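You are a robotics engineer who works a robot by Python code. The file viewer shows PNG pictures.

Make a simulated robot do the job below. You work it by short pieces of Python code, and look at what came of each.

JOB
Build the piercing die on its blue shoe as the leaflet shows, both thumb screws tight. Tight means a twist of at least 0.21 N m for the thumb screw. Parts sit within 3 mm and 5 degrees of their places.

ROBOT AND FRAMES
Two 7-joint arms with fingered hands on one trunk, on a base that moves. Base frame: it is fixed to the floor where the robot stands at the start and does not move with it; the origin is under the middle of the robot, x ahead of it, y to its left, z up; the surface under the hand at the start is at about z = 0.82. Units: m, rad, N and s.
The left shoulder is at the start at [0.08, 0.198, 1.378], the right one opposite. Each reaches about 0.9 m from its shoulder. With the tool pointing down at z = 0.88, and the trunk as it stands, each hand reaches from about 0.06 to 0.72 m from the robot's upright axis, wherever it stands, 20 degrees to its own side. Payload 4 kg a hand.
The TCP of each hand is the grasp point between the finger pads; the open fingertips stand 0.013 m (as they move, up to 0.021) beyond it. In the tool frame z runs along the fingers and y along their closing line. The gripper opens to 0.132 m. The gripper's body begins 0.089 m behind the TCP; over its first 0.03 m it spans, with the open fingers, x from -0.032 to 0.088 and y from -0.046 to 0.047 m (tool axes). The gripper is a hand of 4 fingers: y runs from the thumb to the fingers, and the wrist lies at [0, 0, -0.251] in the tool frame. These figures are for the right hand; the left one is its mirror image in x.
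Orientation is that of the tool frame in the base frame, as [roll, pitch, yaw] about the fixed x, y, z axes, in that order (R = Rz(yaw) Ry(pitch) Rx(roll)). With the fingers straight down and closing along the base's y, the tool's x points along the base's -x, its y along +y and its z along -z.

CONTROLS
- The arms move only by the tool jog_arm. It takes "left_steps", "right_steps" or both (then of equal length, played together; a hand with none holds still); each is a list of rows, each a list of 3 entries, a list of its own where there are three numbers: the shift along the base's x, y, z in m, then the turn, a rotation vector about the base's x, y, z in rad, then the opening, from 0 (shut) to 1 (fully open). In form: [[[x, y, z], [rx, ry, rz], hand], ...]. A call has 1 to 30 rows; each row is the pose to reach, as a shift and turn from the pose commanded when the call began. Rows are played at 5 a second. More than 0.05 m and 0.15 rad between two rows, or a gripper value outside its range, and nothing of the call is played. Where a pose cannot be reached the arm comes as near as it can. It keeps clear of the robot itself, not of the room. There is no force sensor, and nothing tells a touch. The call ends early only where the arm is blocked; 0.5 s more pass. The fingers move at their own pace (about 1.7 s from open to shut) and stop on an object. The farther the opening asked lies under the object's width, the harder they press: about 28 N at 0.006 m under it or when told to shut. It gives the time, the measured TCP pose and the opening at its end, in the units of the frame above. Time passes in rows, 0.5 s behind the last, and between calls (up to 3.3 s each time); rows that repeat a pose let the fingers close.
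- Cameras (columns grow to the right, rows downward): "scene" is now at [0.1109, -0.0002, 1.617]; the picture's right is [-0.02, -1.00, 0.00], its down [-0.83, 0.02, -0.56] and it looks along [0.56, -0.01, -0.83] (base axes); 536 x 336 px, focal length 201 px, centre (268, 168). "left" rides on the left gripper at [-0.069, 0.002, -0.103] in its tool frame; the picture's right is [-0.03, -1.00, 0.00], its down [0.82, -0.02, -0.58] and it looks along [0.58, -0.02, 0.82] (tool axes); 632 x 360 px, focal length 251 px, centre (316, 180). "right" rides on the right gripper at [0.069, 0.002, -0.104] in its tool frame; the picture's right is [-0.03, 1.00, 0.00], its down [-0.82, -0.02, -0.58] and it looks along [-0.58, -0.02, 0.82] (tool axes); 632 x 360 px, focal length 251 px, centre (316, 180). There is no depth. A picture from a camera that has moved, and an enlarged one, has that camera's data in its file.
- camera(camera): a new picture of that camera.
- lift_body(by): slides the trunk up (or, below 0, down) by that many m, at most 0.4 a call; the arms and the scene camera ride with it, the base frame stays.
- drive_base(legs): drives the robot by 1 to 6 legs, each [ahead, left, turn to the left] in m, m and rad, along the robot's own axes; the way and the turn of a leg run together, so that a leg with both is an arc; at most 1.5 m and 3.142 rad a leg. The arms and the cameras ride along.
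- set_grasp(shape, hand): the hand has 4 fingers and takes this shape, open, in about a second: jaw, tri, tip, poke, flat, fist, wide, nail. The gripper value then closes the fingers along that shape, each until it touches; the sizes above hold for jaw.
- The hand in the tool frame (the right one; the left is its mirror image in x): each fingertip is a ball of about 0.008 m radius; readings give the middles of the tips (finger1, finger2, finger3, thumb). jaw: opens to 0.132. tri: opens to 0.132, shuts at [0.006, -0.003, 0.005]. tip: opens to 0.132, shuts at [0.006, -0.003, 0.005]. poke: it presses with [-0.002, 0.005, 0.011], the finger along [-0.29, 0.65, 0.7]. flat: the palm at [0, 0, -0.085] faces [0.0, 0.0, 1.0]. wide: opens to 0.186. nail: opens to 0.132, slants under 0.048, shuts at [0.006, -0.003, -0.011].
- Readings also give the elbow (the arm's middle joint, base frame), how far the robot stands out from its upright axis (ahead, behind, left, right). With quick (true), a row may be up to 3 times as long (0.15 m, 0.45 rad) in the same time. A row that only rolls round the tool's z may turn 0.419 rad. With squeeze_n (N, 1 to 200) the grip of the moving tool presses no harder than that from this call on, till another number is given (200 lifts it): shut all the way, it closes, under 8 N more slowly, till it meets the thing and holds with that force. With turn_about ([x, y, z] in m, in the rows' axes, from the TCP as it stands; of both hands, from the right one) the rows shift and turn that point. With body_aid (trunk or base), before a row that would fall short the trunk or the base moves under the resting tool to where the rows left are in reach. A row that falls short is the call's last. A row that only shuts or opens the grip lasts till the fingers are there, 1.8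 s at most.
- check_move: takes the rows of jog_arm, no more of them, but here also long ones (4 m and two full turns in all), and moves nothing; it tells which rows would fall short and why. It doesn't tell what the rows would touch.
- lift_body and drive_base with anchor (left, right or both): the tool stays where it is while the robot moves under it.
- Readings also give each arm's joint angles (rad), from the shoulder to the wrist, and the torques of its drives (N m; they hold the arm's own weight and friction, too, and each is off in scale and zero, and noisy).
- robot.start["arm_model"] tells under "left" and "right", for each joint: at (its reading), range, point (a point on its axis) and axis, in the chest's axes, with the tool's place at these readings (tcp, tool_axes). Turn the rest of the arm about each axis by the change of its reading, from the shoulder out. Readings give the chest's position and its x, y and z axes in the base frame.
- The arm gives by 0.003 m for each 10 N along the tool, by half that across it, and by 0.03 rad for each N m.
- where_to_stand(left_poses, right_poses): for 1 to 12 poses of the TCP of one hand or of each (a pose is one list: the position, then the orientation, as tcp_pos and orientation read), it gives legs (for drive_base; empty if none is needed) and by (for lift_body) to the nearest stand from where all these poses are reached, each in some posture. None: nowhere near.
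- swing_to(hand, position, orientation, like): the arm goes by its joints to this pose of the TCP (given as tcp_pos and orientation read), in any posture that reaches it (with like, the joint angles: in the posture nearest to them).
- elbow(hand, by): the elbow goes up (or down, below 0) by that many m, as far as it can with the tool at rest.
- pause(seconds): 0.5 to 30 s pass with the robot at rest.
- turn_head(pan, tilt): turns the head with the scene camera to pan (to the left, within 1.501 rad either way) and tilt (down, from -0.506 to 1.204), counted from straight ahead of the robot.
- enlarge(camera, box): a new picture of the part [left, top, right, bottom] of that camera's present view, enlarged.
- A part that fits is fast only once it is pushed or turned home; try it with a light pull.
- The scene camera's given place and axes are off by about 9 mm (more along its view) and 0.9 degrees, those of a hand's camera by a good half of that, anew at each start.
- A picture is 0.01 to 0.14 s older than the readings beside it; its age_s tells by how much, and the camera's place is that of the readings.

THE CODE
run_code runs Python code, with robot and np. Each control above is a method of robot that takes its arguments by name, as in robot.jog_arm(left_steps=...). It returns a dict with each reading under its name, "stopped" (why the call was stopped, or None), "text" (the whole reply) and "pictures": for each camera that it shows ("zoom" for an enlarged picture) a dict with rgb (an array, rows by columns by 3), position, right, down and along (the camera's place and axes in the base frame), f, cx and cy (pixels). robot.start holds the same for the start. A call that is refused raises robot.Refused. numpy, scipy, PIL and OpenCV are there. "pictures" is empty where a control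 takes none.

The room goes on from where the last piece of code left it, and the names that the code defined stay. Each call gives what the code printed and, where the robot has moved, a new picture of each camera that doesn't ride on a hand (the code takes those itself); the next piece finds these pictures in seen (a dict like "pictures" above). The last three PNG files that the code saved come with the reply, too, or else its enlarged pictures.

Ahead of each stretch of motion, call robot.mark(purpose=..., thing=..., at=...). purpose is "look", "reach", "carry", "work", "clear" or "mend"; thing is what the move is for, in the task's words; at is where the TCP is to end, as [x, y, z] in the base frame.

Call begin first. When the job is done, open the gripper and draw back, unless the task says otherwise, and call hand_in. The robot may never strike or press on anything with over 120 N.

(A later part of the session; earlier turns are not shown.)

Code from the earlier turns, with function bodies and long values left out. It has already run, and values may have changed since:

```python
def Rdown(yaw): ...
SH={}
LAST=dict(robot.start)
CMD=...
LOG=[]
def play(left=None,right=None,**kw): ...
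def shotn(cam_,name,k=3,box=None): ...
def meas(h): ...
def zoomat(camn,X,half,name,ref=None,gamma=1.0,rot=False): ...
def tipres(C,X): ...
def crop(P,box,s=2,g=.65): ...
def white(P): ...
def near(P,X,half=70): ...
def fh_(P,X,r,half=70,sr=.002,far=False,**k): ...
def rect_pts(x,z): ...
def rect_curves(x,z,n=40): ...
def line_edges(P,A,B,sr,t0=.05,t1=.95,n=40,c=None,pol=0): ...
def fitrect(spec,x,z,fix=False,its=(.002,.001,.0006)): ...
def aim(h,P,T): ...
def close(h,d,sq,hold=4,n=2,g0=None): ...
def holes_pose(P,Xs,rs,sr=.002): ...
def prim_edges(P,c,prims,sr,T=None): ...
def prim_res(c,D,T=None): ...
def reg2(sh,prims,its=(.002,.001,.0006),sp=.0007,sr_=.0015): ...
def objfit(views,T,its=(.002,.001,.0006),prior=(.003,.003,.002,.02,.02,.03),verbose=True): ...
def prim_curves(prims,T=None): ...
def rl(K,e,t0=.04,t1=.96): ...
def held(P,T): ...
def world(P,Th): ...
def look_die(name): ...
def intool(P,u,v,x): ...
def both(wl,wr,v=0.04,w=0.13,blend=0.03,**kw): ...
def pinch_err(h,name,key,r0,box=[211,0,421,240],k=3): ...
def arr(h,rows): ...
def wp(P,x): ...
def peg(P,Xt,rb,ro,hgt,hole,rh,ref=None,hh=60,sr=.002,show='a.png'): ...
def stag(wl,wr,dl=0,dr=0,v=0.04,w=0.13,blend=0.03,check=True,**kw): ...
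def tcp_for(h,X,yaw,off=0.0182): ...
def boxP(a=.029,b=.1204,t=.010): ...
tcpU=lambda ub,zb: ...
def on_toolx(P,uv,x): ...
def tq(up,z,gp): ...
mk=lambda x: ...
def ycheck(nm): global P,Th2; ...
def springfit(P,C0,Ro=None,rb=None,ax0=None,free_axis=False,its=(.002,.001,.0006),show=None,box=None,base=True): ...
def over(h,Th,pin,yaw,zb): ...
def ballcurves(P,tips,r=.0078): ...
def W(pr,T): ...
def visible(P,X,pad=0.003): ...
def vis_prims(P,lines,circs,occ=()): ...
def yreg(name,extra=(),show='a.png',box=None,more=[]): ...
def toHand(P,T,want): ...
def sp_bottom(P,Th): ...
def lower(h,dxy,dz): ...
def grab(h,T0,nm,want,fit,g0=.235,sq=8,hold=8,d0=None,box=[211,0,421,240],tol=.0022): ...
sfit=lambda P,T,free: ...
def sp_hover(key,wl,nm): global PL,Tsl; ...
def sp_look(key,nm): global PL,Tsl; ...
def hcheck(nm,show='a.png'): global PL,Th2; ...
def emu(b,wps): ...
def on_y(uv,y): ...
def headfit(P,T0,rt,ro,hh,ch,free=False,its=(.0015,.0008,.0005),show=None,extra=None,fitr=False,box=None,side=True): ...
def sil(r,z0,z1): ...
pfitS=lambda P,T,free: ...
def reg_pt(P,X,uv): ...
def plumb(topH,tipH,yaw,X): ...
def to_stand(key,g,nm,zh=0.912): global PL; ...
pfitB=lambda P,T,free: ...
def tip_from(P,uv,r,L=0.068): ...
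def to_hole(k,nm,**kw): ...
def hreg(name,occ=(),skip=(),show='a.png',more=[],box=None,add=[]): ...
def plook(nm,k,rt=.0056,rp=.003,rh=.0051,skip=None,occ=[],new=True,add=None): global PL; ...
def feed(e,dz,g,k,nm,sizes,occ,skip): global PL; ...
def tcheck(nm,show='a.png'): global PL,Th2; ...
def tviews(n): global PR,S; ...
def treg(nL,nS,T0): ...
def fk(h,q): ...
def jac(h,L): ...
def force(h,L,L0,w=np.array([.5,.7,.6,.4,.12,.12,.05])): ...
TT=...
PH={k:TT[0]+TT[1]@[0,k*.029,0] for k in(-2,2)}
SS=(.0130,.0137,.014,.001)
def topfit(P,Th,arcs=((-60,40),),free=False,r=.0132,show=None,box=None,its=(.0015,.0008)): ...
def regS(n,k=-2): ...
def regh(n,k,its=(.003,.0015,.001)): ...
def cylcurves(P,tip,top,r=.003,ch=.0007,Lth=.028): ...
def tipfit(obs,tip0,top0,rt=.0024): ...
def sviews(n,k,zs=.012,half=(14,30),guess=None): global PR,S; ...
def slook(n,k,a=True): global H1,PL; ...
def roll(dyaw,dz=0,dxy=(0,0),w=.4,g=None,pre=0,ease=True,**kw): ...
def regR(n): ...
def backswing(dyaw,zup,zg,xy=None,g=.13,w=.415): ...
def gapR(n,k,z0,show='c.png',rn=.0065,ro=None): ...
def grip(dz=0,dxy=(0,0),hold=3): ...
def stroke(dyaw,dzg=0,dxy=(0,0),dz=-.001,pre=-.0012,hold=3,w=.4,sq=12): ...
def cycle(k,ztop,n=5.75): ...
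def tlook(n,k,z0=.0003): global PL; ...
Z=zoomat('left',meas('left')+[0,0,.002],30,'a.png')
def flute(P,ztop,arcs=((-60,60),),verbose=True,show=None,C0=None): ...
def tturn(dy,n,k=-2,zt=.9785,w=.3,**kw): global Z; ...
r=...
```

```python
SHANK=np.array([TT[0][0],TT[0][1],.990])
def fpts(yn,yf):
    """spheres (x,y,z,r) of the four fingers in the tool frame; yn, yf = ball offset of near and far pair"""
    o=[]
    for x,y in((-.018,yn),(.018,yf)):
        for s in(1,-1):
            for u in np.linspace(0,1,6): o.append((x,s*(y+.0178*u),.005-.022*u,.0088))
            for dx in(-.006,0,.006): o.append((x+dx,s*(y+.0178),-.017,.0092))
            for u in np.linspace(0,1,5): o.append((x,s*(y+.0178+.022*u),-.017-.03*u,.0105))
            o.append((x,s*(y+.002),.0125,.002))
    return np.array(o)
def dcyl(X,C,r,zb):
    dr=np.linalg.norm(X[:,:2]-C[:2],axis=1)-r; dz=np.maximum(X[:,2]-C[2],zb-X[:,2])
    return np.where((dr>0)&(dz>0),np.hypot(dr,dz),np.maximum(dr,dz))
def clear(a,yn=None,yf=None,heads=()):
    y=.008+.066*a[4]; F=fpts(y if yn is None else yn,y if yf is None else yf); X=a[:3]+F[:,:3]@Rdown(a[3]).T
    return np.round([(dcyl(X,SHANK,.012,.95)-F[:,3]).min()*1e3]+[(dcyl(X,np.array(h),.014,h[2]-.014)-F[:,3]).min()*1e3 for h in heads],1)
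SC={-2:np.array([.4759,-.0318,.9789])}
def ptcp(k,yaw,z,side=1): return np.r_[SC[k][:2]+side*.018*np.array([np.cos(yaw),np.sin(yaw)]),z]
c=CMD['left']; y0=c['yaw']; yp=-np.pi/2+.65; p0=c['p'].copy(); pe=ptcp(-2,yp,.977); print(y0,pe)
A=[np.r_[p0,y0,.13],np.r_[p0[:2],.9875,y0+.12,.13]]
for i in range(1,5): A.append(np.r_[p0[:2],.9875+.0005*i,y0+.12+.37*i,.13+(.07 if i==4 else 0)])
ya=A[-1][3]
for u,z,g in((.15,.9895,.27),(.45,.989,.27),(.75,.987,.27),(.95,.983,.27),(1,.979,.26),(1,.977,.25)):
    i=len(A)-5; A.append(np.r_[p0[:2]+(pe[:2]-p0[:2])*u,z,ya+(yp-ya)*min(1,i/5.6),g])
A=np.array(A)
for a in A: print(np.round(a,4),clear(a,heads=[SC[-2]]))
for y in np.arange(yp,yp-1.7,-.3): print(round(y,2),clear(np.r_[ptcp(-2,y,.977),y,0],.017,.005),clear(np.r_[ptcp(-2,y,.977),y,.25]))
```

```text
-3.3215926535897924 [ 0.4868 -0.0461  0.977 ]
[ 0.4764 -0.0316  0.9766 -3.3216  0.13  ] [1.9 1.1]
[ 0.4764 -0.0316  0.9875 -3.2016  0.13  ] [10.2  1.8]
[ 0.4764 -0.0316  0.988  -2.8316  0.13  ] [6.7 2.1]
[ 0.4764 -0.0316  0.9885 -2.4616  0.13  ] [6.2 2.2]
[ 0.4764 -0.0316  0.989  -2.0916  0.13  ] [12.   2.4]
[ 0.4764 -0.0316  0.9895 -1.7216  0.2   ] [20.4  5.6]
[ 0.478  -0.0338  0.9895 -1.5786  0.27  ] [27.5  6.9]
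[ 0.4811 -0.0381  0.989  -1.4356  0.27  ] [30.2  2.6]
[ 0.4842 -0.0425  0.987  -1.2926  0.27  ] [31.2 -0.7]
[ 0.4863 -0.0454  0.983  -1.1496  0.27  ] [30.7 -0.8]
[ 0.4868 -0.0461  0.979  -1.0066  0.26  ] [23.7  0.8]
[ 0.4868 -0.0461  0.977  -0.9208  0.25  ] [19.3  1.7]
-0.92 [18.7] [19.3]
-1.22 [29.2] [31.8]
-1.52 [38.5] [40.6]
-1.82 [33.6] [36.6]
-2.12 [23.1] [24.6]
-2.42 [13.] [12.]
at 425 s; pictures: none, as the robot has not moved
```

```python
def to_pinch(k,yp,side=1,zg=.9772,bias=(.0005,0)):
    c=CMD['left']; y0=c['yaw']; p0=c['p'].copy(); C=SC[k][:2]+bias
    A=[np.r_[p0,y0,.13],np.r_[p0[:2],.9875,y0+.12,.13]]; dy=yp-y0-.12-.62; N=int(np.ceil(dy/.41))
    for i in range(1,N+1): A.append(np.r_[p0[:2]+(C-p0[:2])*i/N,.9875+.002*i/N*min(1,N/4),y0+.12+dy*i/N,.13+(.07 if i==N else 0)])
    ya=A[-1][3]
    for u,z,g,v in((.15,.989,.27,.22),(.45,.988,.28,.45),(.78,.985,.28,.68),(.97,.981,.27,.88),(1,zg,.26,1)):
        y=ya+(yp-ya)*v; A.append(np.r_[C+side*.018*u*np.array([np.cos(y),np.sin(y)]),z,y,g])
    return np.array(A)
A=to_pinch(-2,yp)
for a in A: print(np.round(a,4),clear(a,heads=[SC[-2]]))
robot.mark(purpose='work',thing='thumb screw',at=[float(x) for x in A[-1][:3]])
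play(left=A)
PL=shotn('left','L147',3,[211,0,421,240]); T=headfit(PL,(SC[-2],np.eye(3)),*SS,show='a.png',its=(.002,.001,.0008)); print(LAST['left_fingertips'])
flute(PL,.9789,C0=T[0]); S,PR=sviews(147,-2); gapR('R147',-2,.0002)
```

```text
[ 0.4764 -0.0316  0.9766 -3.3216  0.13  ] [1.9 1.1]
[ 0.4764 -0.0316  0.9875 -3.2016  0.13  ] [10.2  1.8]
[ 0.4764 -0.0316  0.9879 -2.8694  0.13  ] [7.1 2. ]
[ 0.4764 -0.0317  0.9883 -2.5373  0.13  ] [5.9 2.1]
[ 0.4764 -0.0317  0.9887 -2.2051  0.13  ] [9.8 2.3]
[ 0.4764 -0.0318  0.9891 -1.873   0.13  ] [16.5  2.5]
[ 0.4764 -0.0318  0.9895 -1.5408  0.2   ] [23.5  5.7]
[ 0.4768 -0.0345  0.989  -1.4044  0.27  ] [23.9  7.6]
[ 0.4789 -0.0395  0.988  -1.2618  0.28  ] [25.2  5.6]
[ 0.4825 -0.0444  0.985  -1.1192  0.28  ] [26.9  3.5]
[ 0.4859 -0.0464  0.981  -0.9952  0.27  ] [23.3  2.6]
[ 0.4873 -0.0461  0.9772 -0.9208  0.26  ] [19.8  2. ]
left t 428.9 tcp [ 0.4865 -0.0471  0.9783] meas-cmd mm [-0.8 -1.   1.1] rot mrad [1. 2. 4.] open 0.0341 stop None
   q [-0.571, 0.024, 0.764, 1.093, 2.227, 2.405, 0.311] tau [0.47, 11.46, 10.97, 5.66, -0.04, 0.05, 0.02] chest [0.0286, -0.0021, 1.4334]
L147 top [ 0.4766 -0.0335  0.9773] rt 13.00 ro 13.70 axis [-0.  0.  1.] in hand [-18.2  -1.    0.7] [(35, 0.1, 1.4), (34, -1.0, 1.0), (38, 0.3, 1.1), (36, 0.5, 1.1)]
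[[-0.0185, 0.0245, 0.0054], [0.0182, 0.0251, 0.0047], [0.0179, -0.0244, 0.0045], [-0.018, -0.0249, 0.0047]]
L147 flute world 9.0 hand 1.5 amp 0.21 r 12.74 mad 0.05 hand yaw -52.6 centre in hand [-19.2  -1.1  -0.9]
R147 gap mm 0.61 x 0.4778 far top edge [0.4772 0.9788] reg [-2.1  2. ]
at 429 s; pictures: scene, a.png, c.png
```

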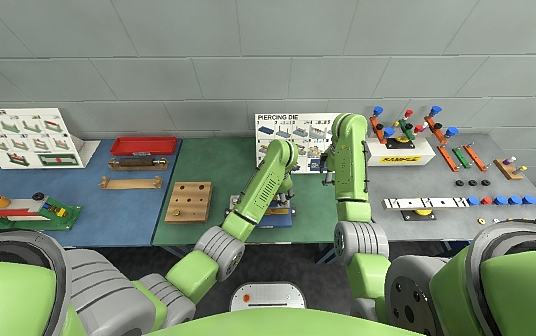

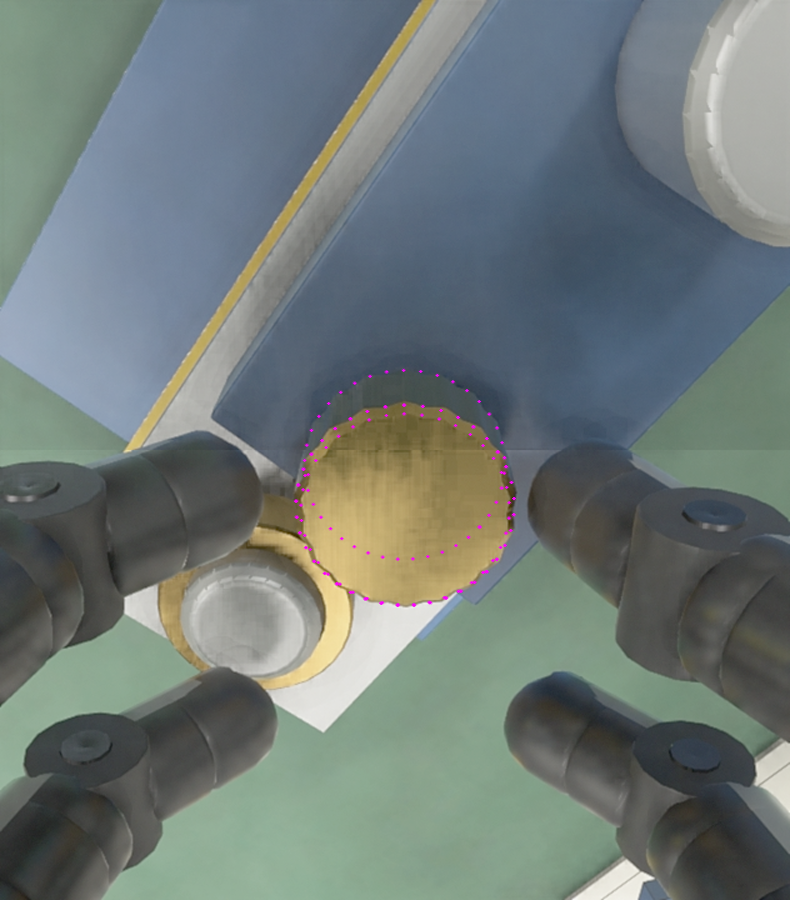

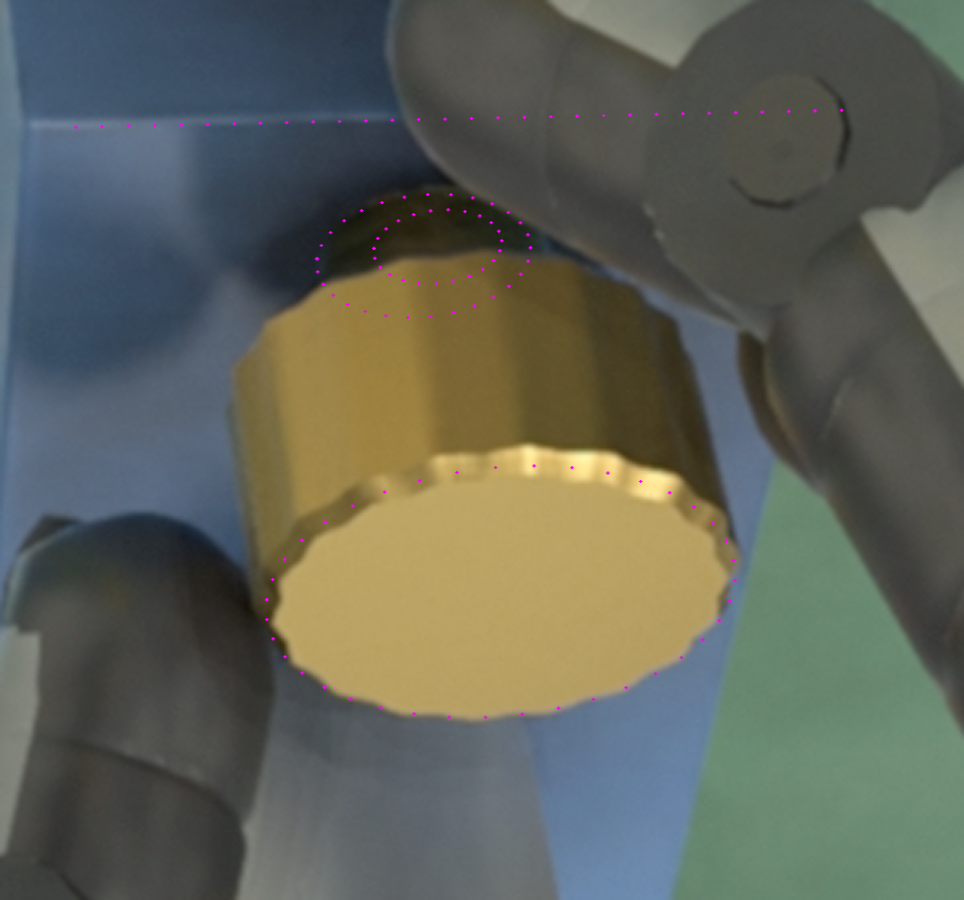

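```python
TAU0=np.array(LAST['left_joint torques'])
def orbit(dy,side=1,w=.15,d=(0,0,0),pre=None):
    c=CMD['left']; p=c['p'].copy() if pre is None else pre[-1][:3].copy(); y0=c['yaw']; C=p[:2]-side*.018*np.array([np.cos(y0),np.sin(y0)]); N=int(np.ceil(abs(dy)/w-1e-6))
    A=np.array([np.r_[C+side*.018*np.array([np.cos(y0+dy*u),np.sin(y0+dy*u)])+np.array(d[:2])*u,p[2]+d[2]*u,y0+dy*u,0.0] for u in np.arange(1,N+1)/N])
    return A if pre is None else np.vstack([pre,A])
def plk(n,side=1,zt=.9789,arcs=((-50,50),(130,230))):
    global Z
    t=meas('left'); y=CMD['left']['yaw']; C=t-side*.0185*np.array([np.cos(y),np.sin(y),0]); C[2]=zt
    Z=zoomat('left',C,36,None); Z['name']='Z%d'%n; SH[Z['name']]=Z; flute(Z,zt,arcs,C0=C,show='a.png')
    F=force('left',LAST,TAU0,w=np.array([.5,.7,.6,.4,.12,.12,50])); tq=LAST['left_joint torques'][6]-.025; r_=(t-C)[:2]
    print('F',np.round(F,1),'j7 %.2f'%tq,'about screw %.2f'%(tq+r_[0]*F[1]-r_[1]*F[0]),LAST['left_fingertips'])
play(left=orbit(-.149,pre=grip(-.0008,(.0004,.0004),hold=6)),squeeze_n=200); plk(148)
PR=zoomat('right',PH[-2]+[0,0,.012],30,'c.png',gamma=.8)
```

```text
left t 431.1 tcp [ 0.4849 -0.049   0.9763] meas-cmd mm [-0.5 -1.8 -0.1] rot mrad [4. 4. 6.] open 0.0153 stop None
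   q [-0.576, 0.014, 0.782, 1.073, 2.236, 2.393, 0.176] tau [-0.7, 12.5, 11.92, 6.5, 0.46, 0.18, -0.13] chest [0.0287, -0.0034, 1.4325]
Z148 flute world 3.7 hand 4.7 amp 0.22 r 13.39 mad 0.04 hand yaw -60.9 centre in hand [-19.7   0.5  -1.7]
F [ 0.3 -2.7  1.1] j7 -0.15 about screw -0.18 [[-0.0184, 0.0182, 0.0035], [0.0182, 0.0048, 0.0046], [0.0178, -0.0044, 0.0037], [-0.0191, -0.0175, 0.0039]]
at 431 s; pictures: scene, a.png, c.png
```

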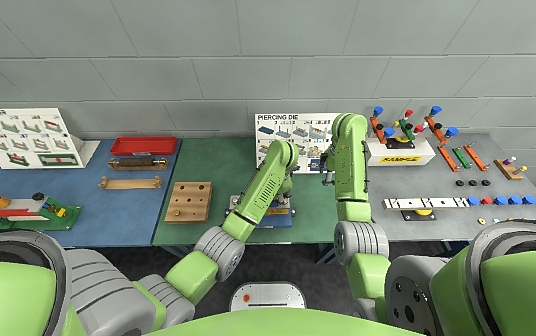

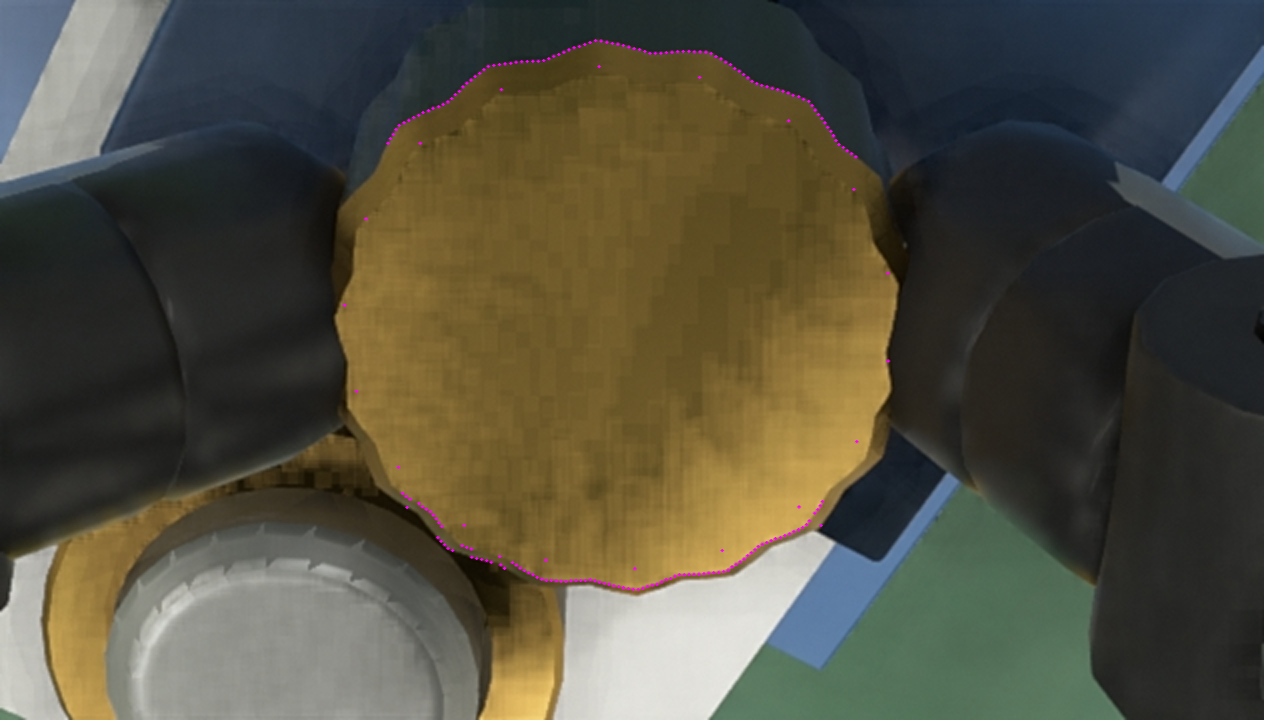

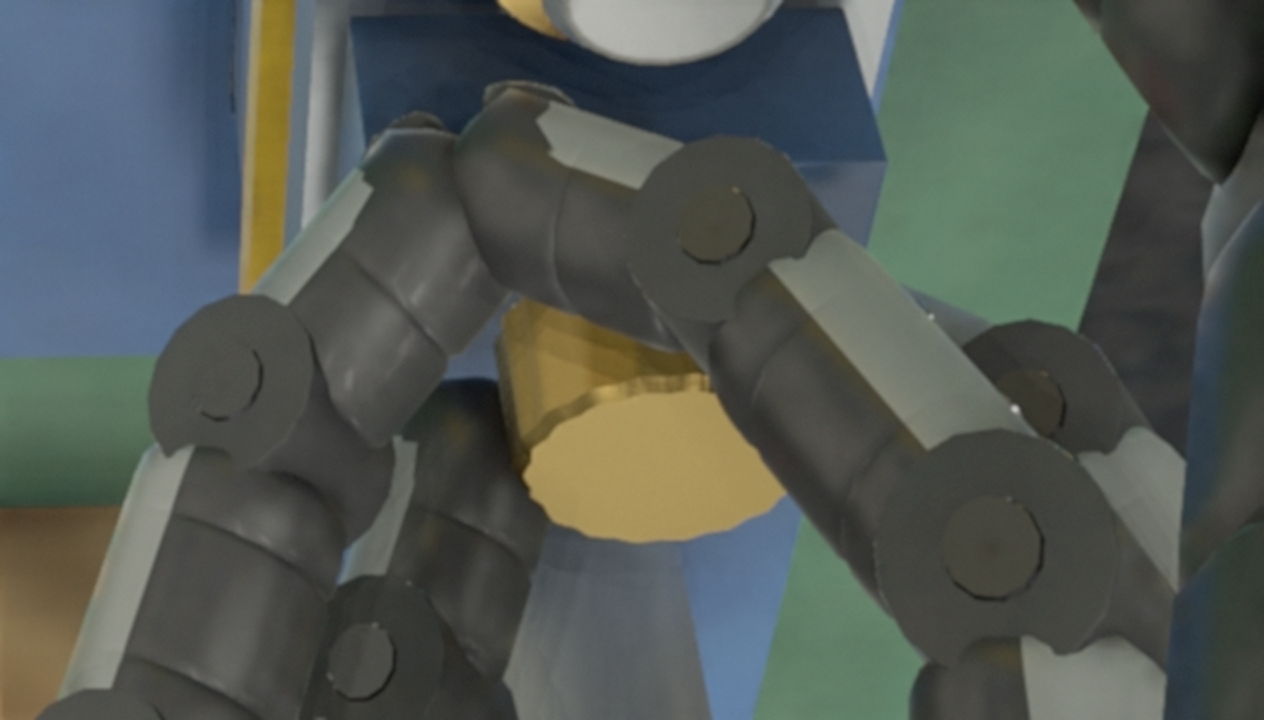

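```python
play(left=orbit(-.149)); plk(149)
```

```text
left t 431.6 tcp [ 0.4832 -0.0499  0.9768] meas-cmd mm [ 0.2 -1.6  0.4] rot mrad [ 1. -1.  6.] open 0.0154 stop None
   q [-0.581, -0.007, 0.805, 1.072, 2.243, 2.379, 0.045] tau [-0.18, 11.69, 11.29, 5.65, 0.5, 0.5, -0.16] chest [0.0285, -0.0037, 1.4326]
Z149 flute world 15.6 hand 5.0 amp 0.16 r 13.15 mad 0.25 hand yaw -69.4 centre in hand [-19.9   0.   -2.2]
F [-1.7 -1.4  0.8] j7 -0.18 about screw -0.22 [[-0.0184, 0.0182, 0.0035], [0.0182, 0.0048, 0.0046], [0.0178, -0.0044, 0.0037], [-0.0191, -0.0175, 0.0039]]
at 432 s; pictures: scene, a.png
```

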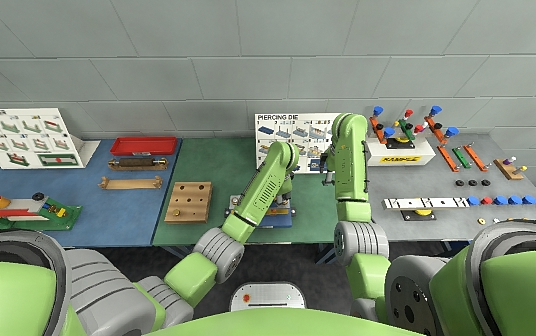

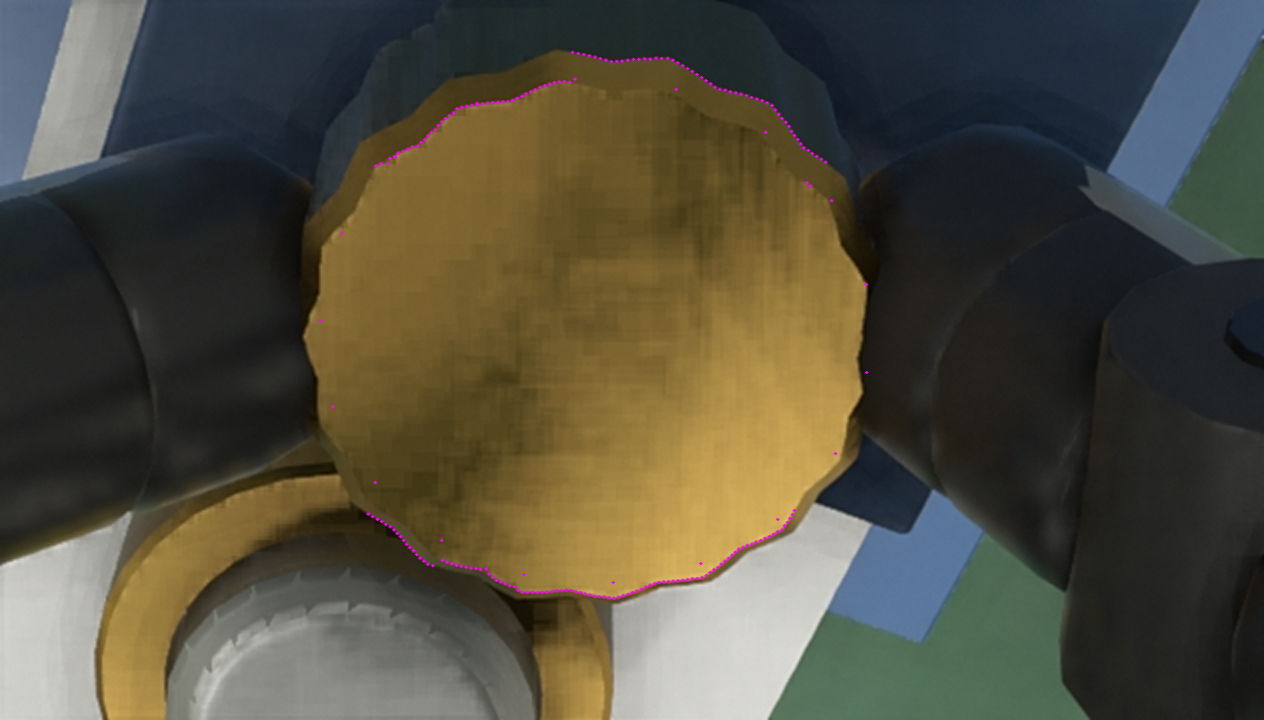

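```python
play(left=orbit(-.149)); plk(150)
```

```text
left t 432.1 tcp [ 0.4806 -0.0512  0.9771] meas-cmd mm [ 0.2 -2.2  0.7] rot mrad [-2.  2.  8.] open 0.0153 stop None
   q [-0.583, -0.023, 0.829, 1.058, 2.251, 2.374, -0.096] tau [-0.36, 11.89, 11.35, 5.85, 0.31, 0.14, -0.13] chest [0.0284, -0.0037, 1.4325]
Z150 flute world 15.2 hand 13.0 amp 0.21 r 13.20 mad 0.07 hand yaw -77.9 centre in hand [-20.    0.3  -3. ]
F [ 0.2 -1.9 -0.1] j7 -0.15 about screw -0.16 [[-0.0184, 0.0182, 0.0035], [0.0182, 0.0048, 0.0046], [0.0178, -0.0044, 0.0037], [-0.0198, -0.0175, 0.0045]]
at 432 s; pictures: scene, a.png
```

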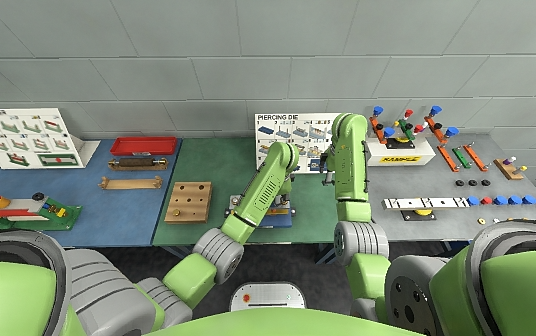

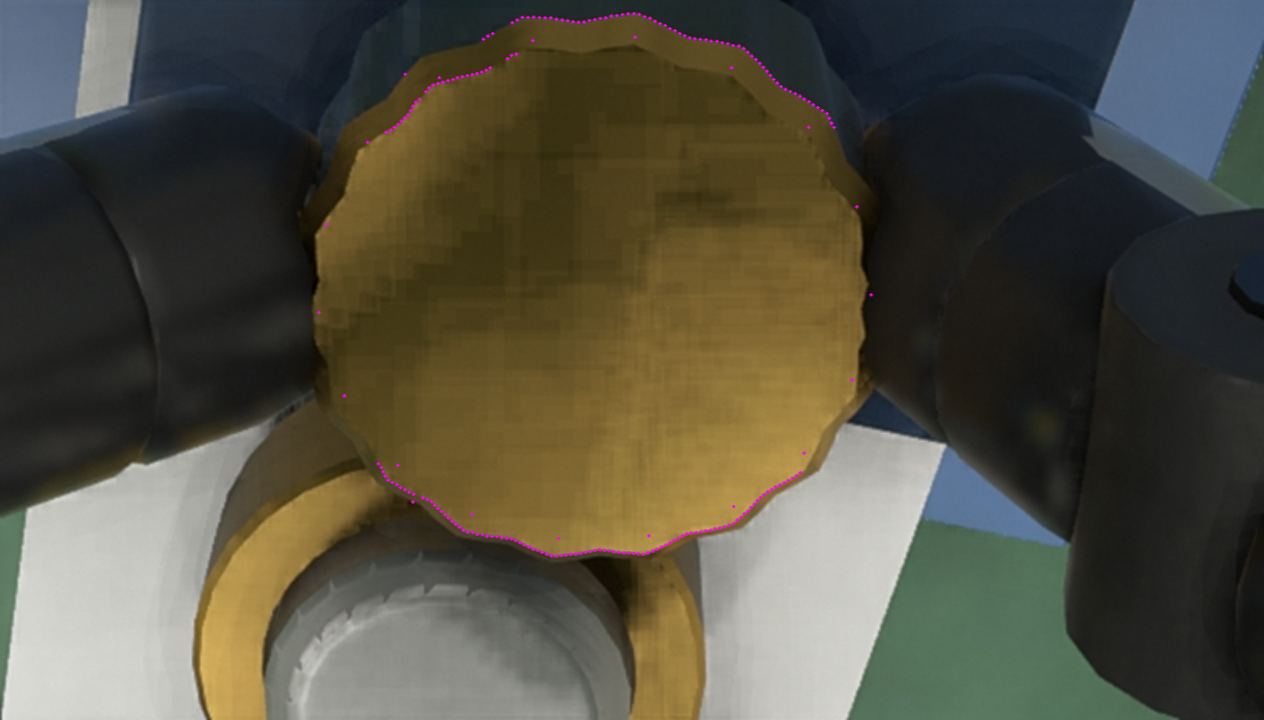

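```python
for i,L in enumerate(LOG):
    if 'left_fingertips' in L and L['time']>150:
        f=np.array(L['left_fingertips'])*1e3
        if i==0 or 'left_fingertips' not in LOG[i-1] or np.abs(f-np.array(LOG[i-1]['left_fingertips'])*1e3).max()>.5:
            print(L['time'],L['left_shape'],np.round(L['left_tcp_pos'],3),L['left_opening'],'near %.1f far %.1f'%(f[0,1]-f[3,1],f[1,1]-f[2,1]),'z',np.round(f[:,2],1))
```

```text
157.0 tri [0.476 0.064 0.882] 0.0399 near 74.6 far 18.9 z [5.2 5.2 4.4 4.6]
160.3 tri [0.615 0.205 0.882] 0.0349 near 51.9 far 50.4 z [5.1 5.  4.9 5.2]
205.9 tri [0.617 0.207 0.86 ] 0.0095 near 30.4 far 12.1 z [4.8 4.8 5.3 4.5]
209.3 tri [0.617 0.207 0.86 ] 0.008 near 29.6 far 12.1 z [4.8 4.8 5.3 4.4]
212.8 tri [0.459 0.068 0.944] 0.0 near 10.8 far 11.5 z [4.7 6.7 5.6 5. ]
216.4 tri [0.63  0.189 0.934] 0.0381 near 54.7 far 56.1 z [5.  5.5 5.7 6.5]
218.1 tri [0.598 0.182 0.871] 0.0352 near 51.0 far 52.1 z [4.1 4.6 3.8 4.6]
225.0 tri [0.599 0.183 0.855] 0.0088 near 29.4 far 11.8 z [5.2 4.4 3.7 5.1]
231.3 tri [0.462 0.066 0.921] 0.0328 near 49.3 far 47.5 z [5.4 4.6 5.6 5.5]
234.2 tri [0.669 0.112 0.873] 0.0345 near 51.3 far 50.3 z [5.4 4.5 4.5 6.4]
237.7 tri [0.67  0.112 0.856] 0.0104 near 29.1 far 11.2 z [4.6 4.  3.5 5.2]
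243.4 tri [0.504 0.073 0.923] 0.0323 near 48.0 far 48.5 z [4.3 5.5 5.2 4.4]
247.6 tri [0.717 0.107 0.873] 0.0358 near 50.2 far 50.8 z [5.2 4.5 5.6 5.2]
251.2 tri [0.718 0.108 0.856] 0.0077 near 29.9 far 10.9 z [5.3 4.4 5.4 5.7]
254.4 tri [ 0.505 -0.021  0.941] 0.0077 near 29.9 far 10.8 z [5.3 4.4 4.6 5.7]
257.7 tri [ 0.504 -0.019  0.922] 0.0315 near 48.2 far 45.6 z [5.8 5.1 5.1 4.6]
258.8 tri [ 0.505 -0.02   0.963] 0.0318 near 48.2 far 48.4 z [5.8 5.6 5.1 4.6]
262.9 tri [0.844 0.319 0.855] 0.0726 near 88.1 far 90.7 z [4.3 4.9 4.2 5.5]
264.1 tri [0.843 0.32  0.835] 0.0684 near 82.9 far 84.0 z [5.5 4.7 4.7 4.4]
266.1 tri [0.842 0.32  0.834] 0.051 near 67.8 far 66.8 z [5.1 5.1 5.2 5.6]
283.4 tri [0.477 0.024 0.986] 0.0741 near 90.4 far 90.2 z [5.1 4.8 4.7 5. ]
289.8 tri [0.524 0.272 0.911] 0.031 near 47.5 far 47.5 z [5.1 5.7 5.  6.5]
293.3 tri [0.525 0.273 0.894] 0.0075 near 26.7 far 11.8 z [5.3 3.6 4.  4.9]
301.6 tri [0.477 0.036 0.953] 0.0078 near 28.4 far 12.2 z [4.5 3.6 5.9 4.8]
303.0 tri [0.478 0.036 0.955] 0.0264 near 42.7 far 41.9 z [5.3 4.8 5.  4.6]
306.2 tri [0.524 0.327 0.913] 0.0353 near 52.9 far 51.9 z [5.3 5.4 4.8 5. ]
310.4 tri [0.524 0.326 0.894] 0.0107 near 34.4 far 12.7 z [5.2 3.8 3.9 4.8]
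311.7 tri [0.527 0.327 0.922] 0.0113 near 31.8 far 10.5 z [4.8 3.8 4.  5. ]
320.9 tri [0.476 0.007 0.955] 0.0342 near 48.2 far 48.5 z [4.7 5.  4.9 4.9]
324.7 tri [0.524 0.379 0.914] 0.0305 near 48.2 far 46.8 z [4.7 5.3 6.6 4.9]
329.3 tri [0.526 0.384 0.893] 0.0062 near 27.5 far 12.1 z [6.4 5.3 5.2 4.7]
330.8 tri [0.524 0.385 0.918] 0.0068 near 26.5 far 11.7 z [4.5 4.2 4.7 4.7]
340.9 tri [ 0.477 -0.018  0.954] 0.0264 near 42.2 far 41.5 z [5.6 5.2 4.6 4.8]
343.4 tri [0.598 0.091 0.858] 0.0554 near 72.4 far 71.4 z [4.9 5.2 5.3 4.9]
345.9 tri [0.606 0.095 0.838] 0.0565 near 72.2 far 73.0 z [4.1 5.  5.3 5.7]
347.8 tri [0.607 0.096 0.837] 0.0402 near 58.7 far 59.0 z [4.1 5.  5.2 4.3]
354.9 tri [0.481 0.026 0.961] 0.0402 near 59.4 far 59.0 z [4.1 5.  5.2 5.1]
356.4 tri [0.48  0.027 0.957] 0.0365 near 52.4 far 53.4 z [4.3 4.1 3.7 4.4]
359.7 tri [0.483 0.027 0.958] 0.0725 near 87.6 far 90.2 z [4.6 5.7 5.4 4.7]
363.3 tri [0.458 0.312 0.914] 0.035 near 52.2 far 49.4 z [4.7 5.1 4.8 4.5]
364.5 tri [0.46  0.309 0.882] 0.0284 near 44.4 far 43.4 z [5.1 5.2 4.4 5.9]
367.2 tri [0.462 0.31  0.88 ] 0.0011 near 10.9 far 13.6 z [4.9 4.3 4.  4. ]
368.3 tri [0.459 0.312 0.896] 0.001 near 11.7 far 13.6 z [4.  4.3 4.  4. ]
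372.0 tri [ 0.476 -0.032  1.023] 0.0008 near 11.7 far 11.8 z [4.  3.5 4.  4. ]
378.4 tri [ 0.476 -0.031  0.979] 0.0005 near 10.7 far 10.1 z [5.8 3.5 3.2 4. ]
379.3 tri [ 0.476 -0.031  0.979] 0.0004 near 10.7 far 12.0 z [5.8 3.5 3.9 4. ]
383.6 tri [ 0.476 -0.033  0.983] 0.0168 near 33.2 far 32.7 z [6.1 4.6 5.1 5.5]
387.9 tri [ 0.476 -0.032  0.979] 0.0001 near 12.5 far 11.3 z [4.4 3.4 5.  3.2]
392.3 tri [ 0.477 -0.031  0.981] 0.0173 near 33.4 far 34.0 z [4.7 4.8 4.7 5.2]
397.1 tri [ 0.478 -0.031  0.98 ] 0.0019 near 10.9 far 11.3 z [4.5 4.  4.2 3.4]
401.6 tri [ 0.476 -0.031  0.98 ] 0.0178 near 32.8 far 31.8 z [5.6 5.1 5.8 4.9]
406.0 tri [ 0.476 -0.031  0.979] 0.0 near 12.0 far 11.0 z [3.4 5.6 5.5 4.2]
410.5 tri [ 0.478 -0.033  0.978] 0.0177 near 33.4 far 33.9 z [4.  5.3 5.6 5. ]
414.9 tri [ 0.477 -0.032  0.975] 0.0 near 11.8 far 11.4 z [4.  4.6 3.5 3.7]
419.4 tri [ 0.475 -0.033  0.978] 0.0162 near 33.5 far 34.0 z [5.7 4.9 6.5 5.8]
422.7 tri [ 0.475 -0.033  0.976] 0.0001 near 9.0 far 9.8 z [5.5 2.6 5.  4.2]
423.8 tri [ 0.476 -0.032  0.976] 0.0001 near 8.8 far 9.8 z [5.5 2.6 5.  3.1]
424.7 tri [ 0.476 -0.031  0.976] 0.0001 near 10.7 far 8.8 z [5.2 2.3 5.  3.1]
428.9 tri [ 0.486 -0.047  0.978] 0.0341 near 49.4 far 49.5 z [5.4 4.7 4.5 4.7]
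431.1 tri [ 0.485 -0.049  0.976] 0.0153 near 35.7 far 9.2 z [3.5 4.6 3.7 3.9]
432.1 tri [ 0.481 -0.051  0.977] 0.0153 near 35.7 far 9.2 z [3.5 4.6 3.7 4.5]
at 432 s; pictures: none, as the robot has not moved
```

```python
c=CMD['left']; e=np.array([np.cos(c['yaw']),np.sin(c['yaw'])])
play(left=arr('left',[(np.r_[-e*.0005,-.0012],0),(np.r_[-e*.001,-.0024],0),(np.r_[-e*.001,-.0024],0)])); plk(151)
```

```text
left t 433.2 tcp [ 0.4789 -0.0498  0.9762] meas-cmd mm [-1.3 -1.7  2.2] rot mrad [1. 1. 8.] open 0.0153 stop None
   q [-0.583, -0.024, 0.829, 1.059, 2.25, 2.372, -0.098] tau [0.08, 9.31, 9.5, 4.51, 0.03, 0.14, -0.11] chest [0.0282, -0.0037, 1.4326]
Z151 flute world 15.0 hand 13.0 amp 0.20 r 13.19 mad 0.06 hand yaw -77.9 centre in hand [-19.4   0.4  -3.5]
F [-0.5 -0.1 -3.6] j7 -0.14 about screw -0.14 [[-0.0184, 0.0182, 0.0035], [0.0182, 0.0048, 0.0046], [0.0178, -0.0044, 0.0037], [-0.0198, -0.0175, 0.0045]]
at 433 s; pictures: scene, a.png
```

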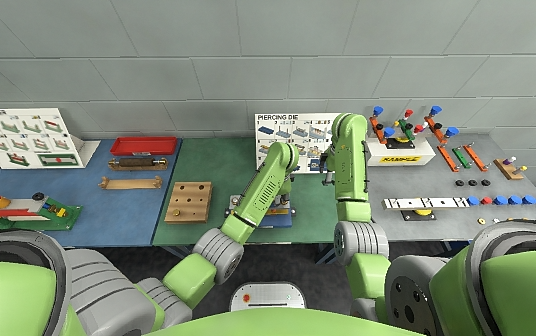

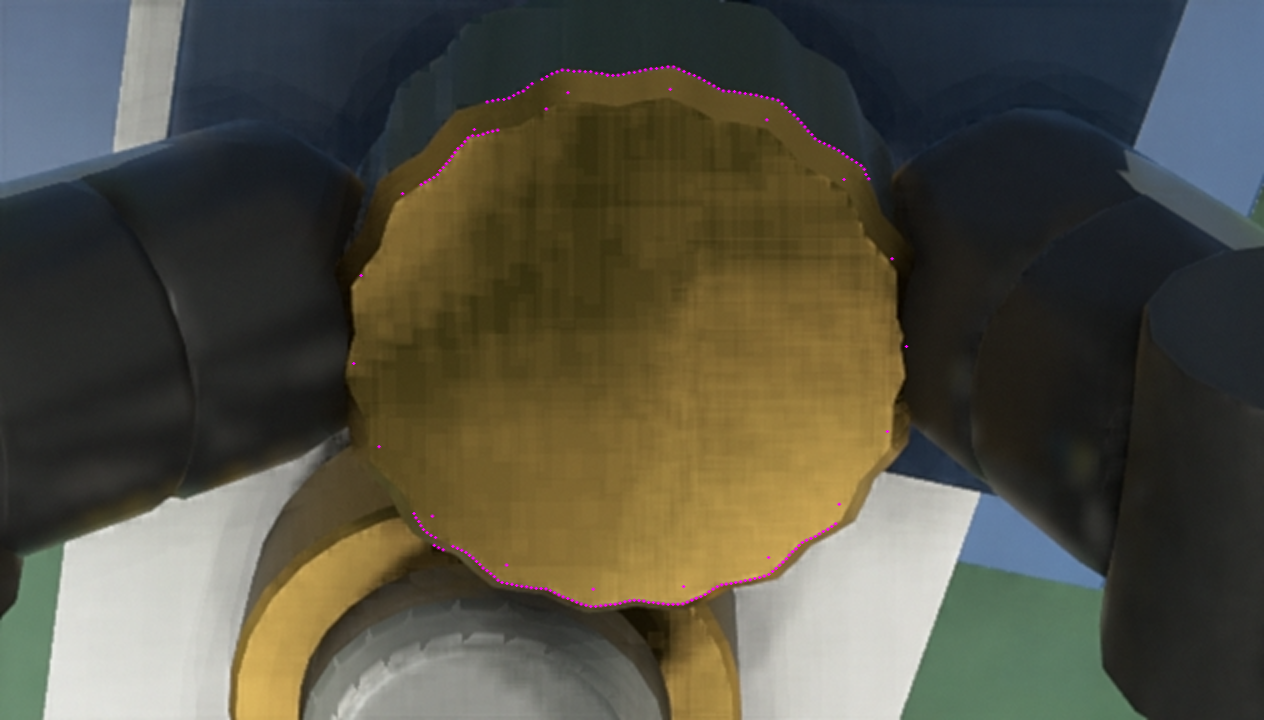

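```python
import linecache,re
ks=[k for k in linecache.cache if str(k).startswith('code')]; print(len(ks),ks[:3],ks[-3:])
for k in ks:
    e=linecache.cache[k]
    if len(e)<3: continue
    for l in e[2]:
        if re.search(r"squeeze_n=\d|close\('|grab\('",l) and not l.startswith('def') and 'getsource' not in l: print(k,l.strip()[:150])
```

```text
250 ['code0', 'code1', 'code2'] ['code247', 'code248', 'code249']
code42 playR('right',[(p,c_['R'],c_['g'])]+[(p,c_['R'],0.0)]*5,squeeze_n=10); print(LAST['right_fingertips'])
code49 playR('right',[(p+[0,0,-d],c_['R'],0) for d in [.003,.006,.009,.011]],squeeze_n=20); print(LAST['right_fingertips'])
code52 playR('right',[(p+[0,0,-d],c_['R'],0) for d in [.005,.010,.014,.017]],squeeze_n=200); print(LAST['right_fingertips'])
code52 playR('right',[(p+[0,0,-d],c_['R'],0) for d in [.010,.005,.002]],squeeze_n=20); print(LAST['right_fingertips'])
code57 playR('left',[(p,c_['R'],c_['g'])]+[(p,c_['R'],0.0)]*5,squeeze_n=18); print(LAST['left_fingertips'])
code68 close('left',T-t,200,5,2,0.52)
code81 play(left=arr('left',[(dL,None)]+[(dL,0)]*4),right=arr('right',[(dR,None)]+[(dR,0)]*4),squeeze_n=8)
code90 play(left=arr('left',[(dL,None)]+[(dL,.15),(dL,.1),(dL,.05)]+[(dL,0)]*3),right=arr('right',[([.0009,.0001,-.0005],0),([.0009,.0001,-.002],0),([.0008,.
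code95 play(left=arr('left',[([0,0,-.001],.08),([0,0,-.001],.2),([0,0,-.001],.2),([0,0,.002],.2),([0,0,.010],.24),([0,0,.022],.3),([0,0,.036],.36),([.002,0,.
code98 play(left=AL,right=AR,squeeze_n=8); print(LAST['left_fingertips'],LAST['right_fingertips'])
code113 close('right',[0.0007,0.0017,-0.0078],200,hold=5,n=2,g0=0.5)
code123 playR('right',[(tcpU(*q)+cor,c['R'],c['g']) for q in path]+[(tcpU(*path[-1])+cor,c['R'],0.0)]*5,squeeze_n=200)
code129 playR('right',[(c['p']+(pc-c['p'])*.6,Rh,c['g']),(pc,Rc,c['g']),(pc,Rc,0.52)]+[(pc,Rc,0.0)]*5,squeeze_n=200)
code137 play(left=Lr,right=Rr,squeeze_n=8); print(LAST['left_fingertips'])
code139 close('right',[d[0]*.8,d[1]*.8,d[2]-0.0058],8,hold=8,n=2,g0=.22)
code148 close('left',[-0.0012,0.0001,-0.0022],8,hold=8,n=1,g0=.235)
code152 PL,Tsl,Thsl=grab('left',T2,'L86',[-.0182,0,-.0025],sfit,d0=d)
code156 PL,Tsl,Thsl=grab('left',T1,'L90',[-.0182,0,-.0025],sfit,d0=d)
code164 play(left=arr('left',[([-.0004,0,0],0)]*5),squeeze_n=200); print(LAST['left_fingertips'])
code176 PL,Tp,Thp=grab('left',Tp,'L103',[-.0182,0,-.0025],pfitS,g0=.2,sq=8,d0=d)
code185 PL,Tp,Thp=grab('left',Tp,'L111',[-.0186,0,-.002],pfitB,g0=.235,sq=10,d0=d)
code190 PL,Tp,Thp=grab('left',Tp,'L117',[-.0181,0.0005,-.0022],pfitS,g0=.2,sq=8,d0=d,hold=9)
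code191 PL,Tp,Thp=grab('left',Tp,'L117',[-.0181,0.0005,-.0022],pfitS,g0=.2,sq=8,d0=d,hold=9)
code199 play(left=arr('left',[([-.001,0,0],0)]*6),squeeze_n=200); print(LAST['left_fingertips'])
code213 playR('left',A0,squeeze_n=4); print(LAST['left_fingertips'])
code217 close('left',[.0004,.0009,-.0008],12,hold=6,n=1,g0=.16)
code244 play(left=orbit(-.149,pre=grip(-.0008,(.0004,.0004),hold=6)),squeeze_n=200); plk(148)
at 433 s; pictures: none, as the robot has not moved
```

```python
for h in('left','right'):
  print(h)
  for i,L in enumerate(LOG):
    if h+'_fingertips' in L and (L['time']<160 or h=='right'):
        f=np.array(L[h+'_fingertips'])*1e3
        if i==0 or h+'_fingertips' not in LOG[i-1] or np.abs(f-np.array(LOG[i-1][h+'_fingertips'])*1e3).max()>1.5:
            print(L['time'],L[h+'_shape'],np.round(L[h+'_tcp_pos'],3),L[h+'_opening'],'p1 %.1f p2 %.1f'%(f[0,1]-f[3,1],f[1,1]-f[2,1]),'x',np.round(f[:,0],0),'z',np.round(f[:,2].mean(),1))
for K_ in('KD','KR','KY','KH','KT'):
    try: a=np.array(globals()[K_]); print(K_,np.round(np.ptp(a.reshape(-1,3),axis=0),4))
    except Exception as e: print(K_,type(globals()[K_]))
```

```text
left
0.9 tri [0.339 0.498 1.031] 0.1316 p1 149.2 p2 147.6 x [-18.  18.  18. -18.] z 4.8
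5.5 tri [0.49  0.384 1.031] 0.0781 p1 94.6 p2 92.2 x [-17.  18.  18. -18.] z 4.9
7.9 tri [0.585 0.293 1.02 ] 0.0348 p1 51.8 p2 53.3 x [-18.  18.  18. -19.] z 5.6
10.8 tri [0.607 0.301 0.944] 0.0171 p1 32.0 p2 12.6 x [-18.  18.  19. -18.] z 3.2
12.5 tri [0.609 0.3   1.008] 0.0152 p1 30.5 p2 28.7 x [-18.  18.  18. -19.] z 5.1
14.0 tri [0.609 0.301 0.932] 0.0371 p1 51.8 p2 51.6 x [-19.  18.  18. -19.] z 4.5
15.3 tri [0.608 0.301 0.932] 0.0199 p1 38.6 p2 26.8 x [-18.  19.  18. -19.] z 5.1
16.6 tri [0.607 0.3   0.943] 0.0121 p1 30.8 p2 7.8 x [-19.  18.  18. -19.] z 4.1
22.2 tri [ 0.494 -0.042  1.002] 0.0002 p1 8.6 p2 10.6 x [-18.  17.  18. -18.] z 4.5
26.2 tri [0.545 0.289 1.037] 0.0586 p1 75.1 p2 74.1 x [-18.  18.  19. -18.] z 5.5
55.5 tri [0.587 0.371 0.981] 0.0368 p1 52.7 p2 53.7 x [-19.  19.  18. -19.] z 5.4
57.0 tri [0.59  0.374 0.95 ] 0.0291 p1 45.9 p2 44.7 x [-18.  17.  18. -18.] z 5.0
59.7 tri [0.59  0.374 0.946] 0.0096 p1 29.5 p2 9.7 x [-17.  18.  17. -18.] z 5.3
61.0 tri [0.59  0.373 0.967] 0.0083 p1 27.4 p2 9.3 x [-18.  18.  18. -18.] z 4.2
74.0 tri [0.49  0.116 1.011] 0.0705 p1 86.8 p2 85.4 x [-18.  18.  18. -18.] z 5.4
77.4 tri [0.427 0.49  1.   ] 0.0808 p1 95.9 p2 96.6 x [-18.  18.  18. -18.] z 5.4
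83.0 tri [0.705 0.381 0.854] 0.0745 p1 89.0 p2 91.4 x [-18.  18.  19. -18.] z 5.2
86.1 tri [0.709 0.383 0.839] 0.0501 p1 65.1 p2 66.1 x [-19.  18.  18. -18.] z 4.9
97.2 tri [0.475 0.028 0.864] 0.0736 p1 89.7 p2 90.8 x [-18.  18.  18. -18.] z 5.1
98.8 tri [0.519 0.035 0.945] 0.0655 p1 81.9 p2 79.2 x [-18.  18.  17. -19.] z 4.7
102.1 tri [0.873 0.141 0.864] 0.0337 p1 49.6 p2 49.9 x [-18.  17.  18. -18.] z 4.9
103.4 tri [0.876 0.142 0.844] 0.0314 p1 45.9 p2 46.6 x [-17.  18.  18. -18.] z 5.2
105.7 tri [0.874 0.141 0.844] 0.0121 p1 38.8 p2 14.8 x [-18.  18.  18. -18.] z 5.4
106.7 tri [0.874 0.141 0.844] 0.0103 p1 33.2 p2 12.1 x [-18.  18.  18. -18.] z 5.4
115.1 tri [0.475 0.01  0.904] 0.0318 p1 47.8 p2 46.3 x [-19.  18.  18. -18.] z 5.0
119.5 tri [0.712 0.236 0.864] 0.0282 p1 44.4 p2 43.9 x [-18.  18.  18. -18.] z 4.9
120.6 tri [0.714 0.237 0.844] 0.0253 p1 38.9 p2 40.5 x [-18.  18.  18. -18.] z 4.8
122.5 tri [0.714 0.236 0.842] 0.0088 p1 29.3 p2 13.6 x [-17.  18.  18. -18.] z 5.0
125.2 tri [0.713 0.235 0.864] 0.0085 p1 26.3 p2 12.5 x [-18.  18.  18. -18.] z 4.7
134.0 tri [0.482 0.038 0.933] 0.0583 p1 75.1 p2 73.1 x [-18.  18.  18. -18.] z 5.3
137.4 tri [0.742 0.175 0.861] 0.069 p1 84.8 p2 86.1 x [-18.  18.  18. -18.] z 5.3
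138.9 tri [0.744 0.172 0.835] 0.0658 p1 81.8 p2 80.1 x [-18.  18.  18. -19.] z 5.8
142.7 tri [0.744 0.172 0.835] 0.0332 p1 68.9 p2 11.5 x [-18.  18.  17. -18.] z 4.8
144.7 tri [0.746 0.172 0.859] 0.0327 p1 67.7 p2 11.5 x [-18.  18.  17. -18.] z 4.4
157.0 tri [0.476 0.064 0.882] 0.0399 p1 74.6 p2 18.9 x [-18.  18.  18. -18.] z 4.8
right
0.9 jaw [ 0.447 -0.106  1.031] 0.1323 p1 148.8 p2 147.7 x [ 18. -17. -18.  19.] z 4.7
29.6 jaw [0.465 0.035 0.894] 0.0428 p1 58.3 p2 58.4 x [ 18. -19. -18.  18.] z 5.1
30.9 jaw [0.464 0.037 0.868] 0.0342 p1 52.6 p2 52.5 x [ 18. -17. -18.  18.] z 5.8
33.2 jaw [0.466 0.038 0.864] 0.0171 p1 33.8 p2 33.8 x [ 18. -18. -18.  18.] z 4.8
45.4 jaw [ 0.476 -0.069  0.888] 0.0183 p1 31.1 p2 30.4 x [ 18. -18. -18.  19.] z 4.8
46.5 jaw [ 0.475 -0.071  0.894] 0.0185 p1 33.0 p2 31.6 x [ 18. -18. -19.  20.] z 4.4
48.4 jaw [ 0.474 -0.072  0.89 ] 0.0551 p1 69.8 p2 71.9 x [ 18. -17. -18.  19.] z 5.4
53.9 jaw [ 0.498 -0.253  1.022] 0.0649 p1 81.4 p2 81.3 x [ 18. -19. -18.  19.] z 5.4
102.1 jaw [ 0.519 -0.269  0.867] 0.0288 p1 45.7 p2 44.9 x [ 18. -18. -18.  19.] z 5.2
103.4 jaw [ 0.521 -0.271  0.844] 0.0249 p1 39.7 p2 40.4 x [ 18. -18. -18.  20.] z 5.0
105.7 jaw [ 0.519 -0.27   0.845] 0.0071 p1 26.7 p2 11.8 x [ 18. -18. -18.  19.] z 5.1
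125.2 jaw [0.473 0.016 0.916] 0.0399 p1 55.3 p2 54.3 x [ 18. -17. -18.  19.] z 4.8
129.8 jaw [ 0.432 -0.276  0.862] 0.0699 p1 86.1 p2 85.3 x [ 18. -18. -18.  18.] z 5.1
131.1 jaw [ 0.432 -0.277  0.835] 0.0657 p1 81.2 p2 82.1 x [ 18. -17. -18.  19.] z 4.6
134.0 jaw [ 0.432 -0.279  0.835] 0.0384 p1 71.1 p2 21.9 x [ 18. -18. -18.  19.] z 4.9
137.4 jaw [ 0.433 -0.278  0.834] 0.0346 p1 66.3 p2 12.0 x [ 18. -18. -19.  19.] z 4.5
148.7 jaw [ 0.487 -0.009  0.971] 0.0693 p1 85.9 p2 84.7 x [ 18. -18. -18.  20.] z 5.1
154.2 jaw [ 0.598 -0.278  0.865] 0.0722 p1 88.7 p2 88.3 x [ 18. -18. -18.  19.] z 5.0
160.3 jaw [ 0.602 -0.279  0.842] 0.0704 p1 86.7 p2 84.5 x [ 18. -18. -18.  19.] z 5.2
163.0 jaw [ 0.602 -0.277  0.833] 0.0521 p1 66.2 p2 67.1 x [ 18. -18. -18.  18.] z 5.1
170.6 jaw [0.474 0.024 0.98 ] 0.0001 p1 13.5 p2 13.8 x [ 18. -19. -18.  18.] z 6.0
173.0 jaw [ 0.581 -0.11   0.892] 0.0336 p1 48.6 p2 49.6 x [ 18. -19. -18.  18.] z 5.1
177.8 jaw [ 0.615 -0.102  0.868] 0.0118 p1 18.9 p2 19.0 x [ 18. -18. -18.  18.] z 3.1
181.3 jaw [ 0.549 -0.206  0.89 ] 0.0116 p1 18.4 p2 17.9 x [ 18. -18. -18.  20.] z 3.3
185.7 jaw [ 0.577 -0.19   0.842] 0.0823 p1 107.0 p2 91.6 x [ 18. -18. -18.  18.] z 4.8
188.6 jaw [ 0.568 -0.193  0.844] 0.0527 p1 66.8 p2 67.1 x [ 17. -19. -18.  18.] z 4.0
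199.7 jaw [0.475 0.028 0.883] 0.0598 p1 74.2 p2 74.5 x [ 18. -18. -18.  18.] z 4.6
203.4 jaw [ 0.47  -0.181  0.881] 0.0351 p1 50.8 p2 51.8 x [ 18. -18. -18.  18.] z 4.8
209.3 jaw [ 0.471 -0.18   0.857] 0.0094 p1 29.1 p2 10.3 x [ 18. -18. -18.  17.] z 5.2
219.8 jaw [ 0.459 -0.013  0.924] 0.0343 p1 50.0 p2 48.3 x [ 18. -18. -18.  19.] z 5.0
KD [0.056 0.14  0.   ]
KR [0.056 0.022 0.   ]
KY [0.058  0.2408 0.    ]
KH [0.0586 0.2409 0.0003]
KT [0.0496 0.1424 0.    ]
at 433 s; pictures: none, as the robot has not moved
```

```python
play(left=orbit(-.149,pre=grip(.0008,(0,0),hold=3)),squeeze_n=80); plk(152)
```

```text
left t 434.5 tcp [ 0.4759 -0.051   0.9763] meas-cmd mm [-1.7 -2.6  1.5] rot mrad [5. 3. 9.] open 0.0153 stop None
   q [-0.588, -0.04, 0.855, 1.042, 2.25, 2.368, -0.237] tau [-0.11, 10.02, 9.51, 4.87, 0.26, 0.12, -0.18] chest [0.0291, -0.0026, 1.4335]
Z152 flute world 12.2 hand 18.5 amp 0.21 r 13.20 mad 0.04 hand yaw -86.3 centre in hand [-19.2   0.3  -3.7]
F [ 0.1 -1.5 -3.7] j7 -0.20 about screw -0.20 [[-0.0181, 0.0174, 0.0044], [0.0182, 0.0048, 0.0046], [0.0178, -0.0044, 0.0037], [-0.0192, -0.0178, 0.0043]]
at 434 s; pictures: scene, a.png
```

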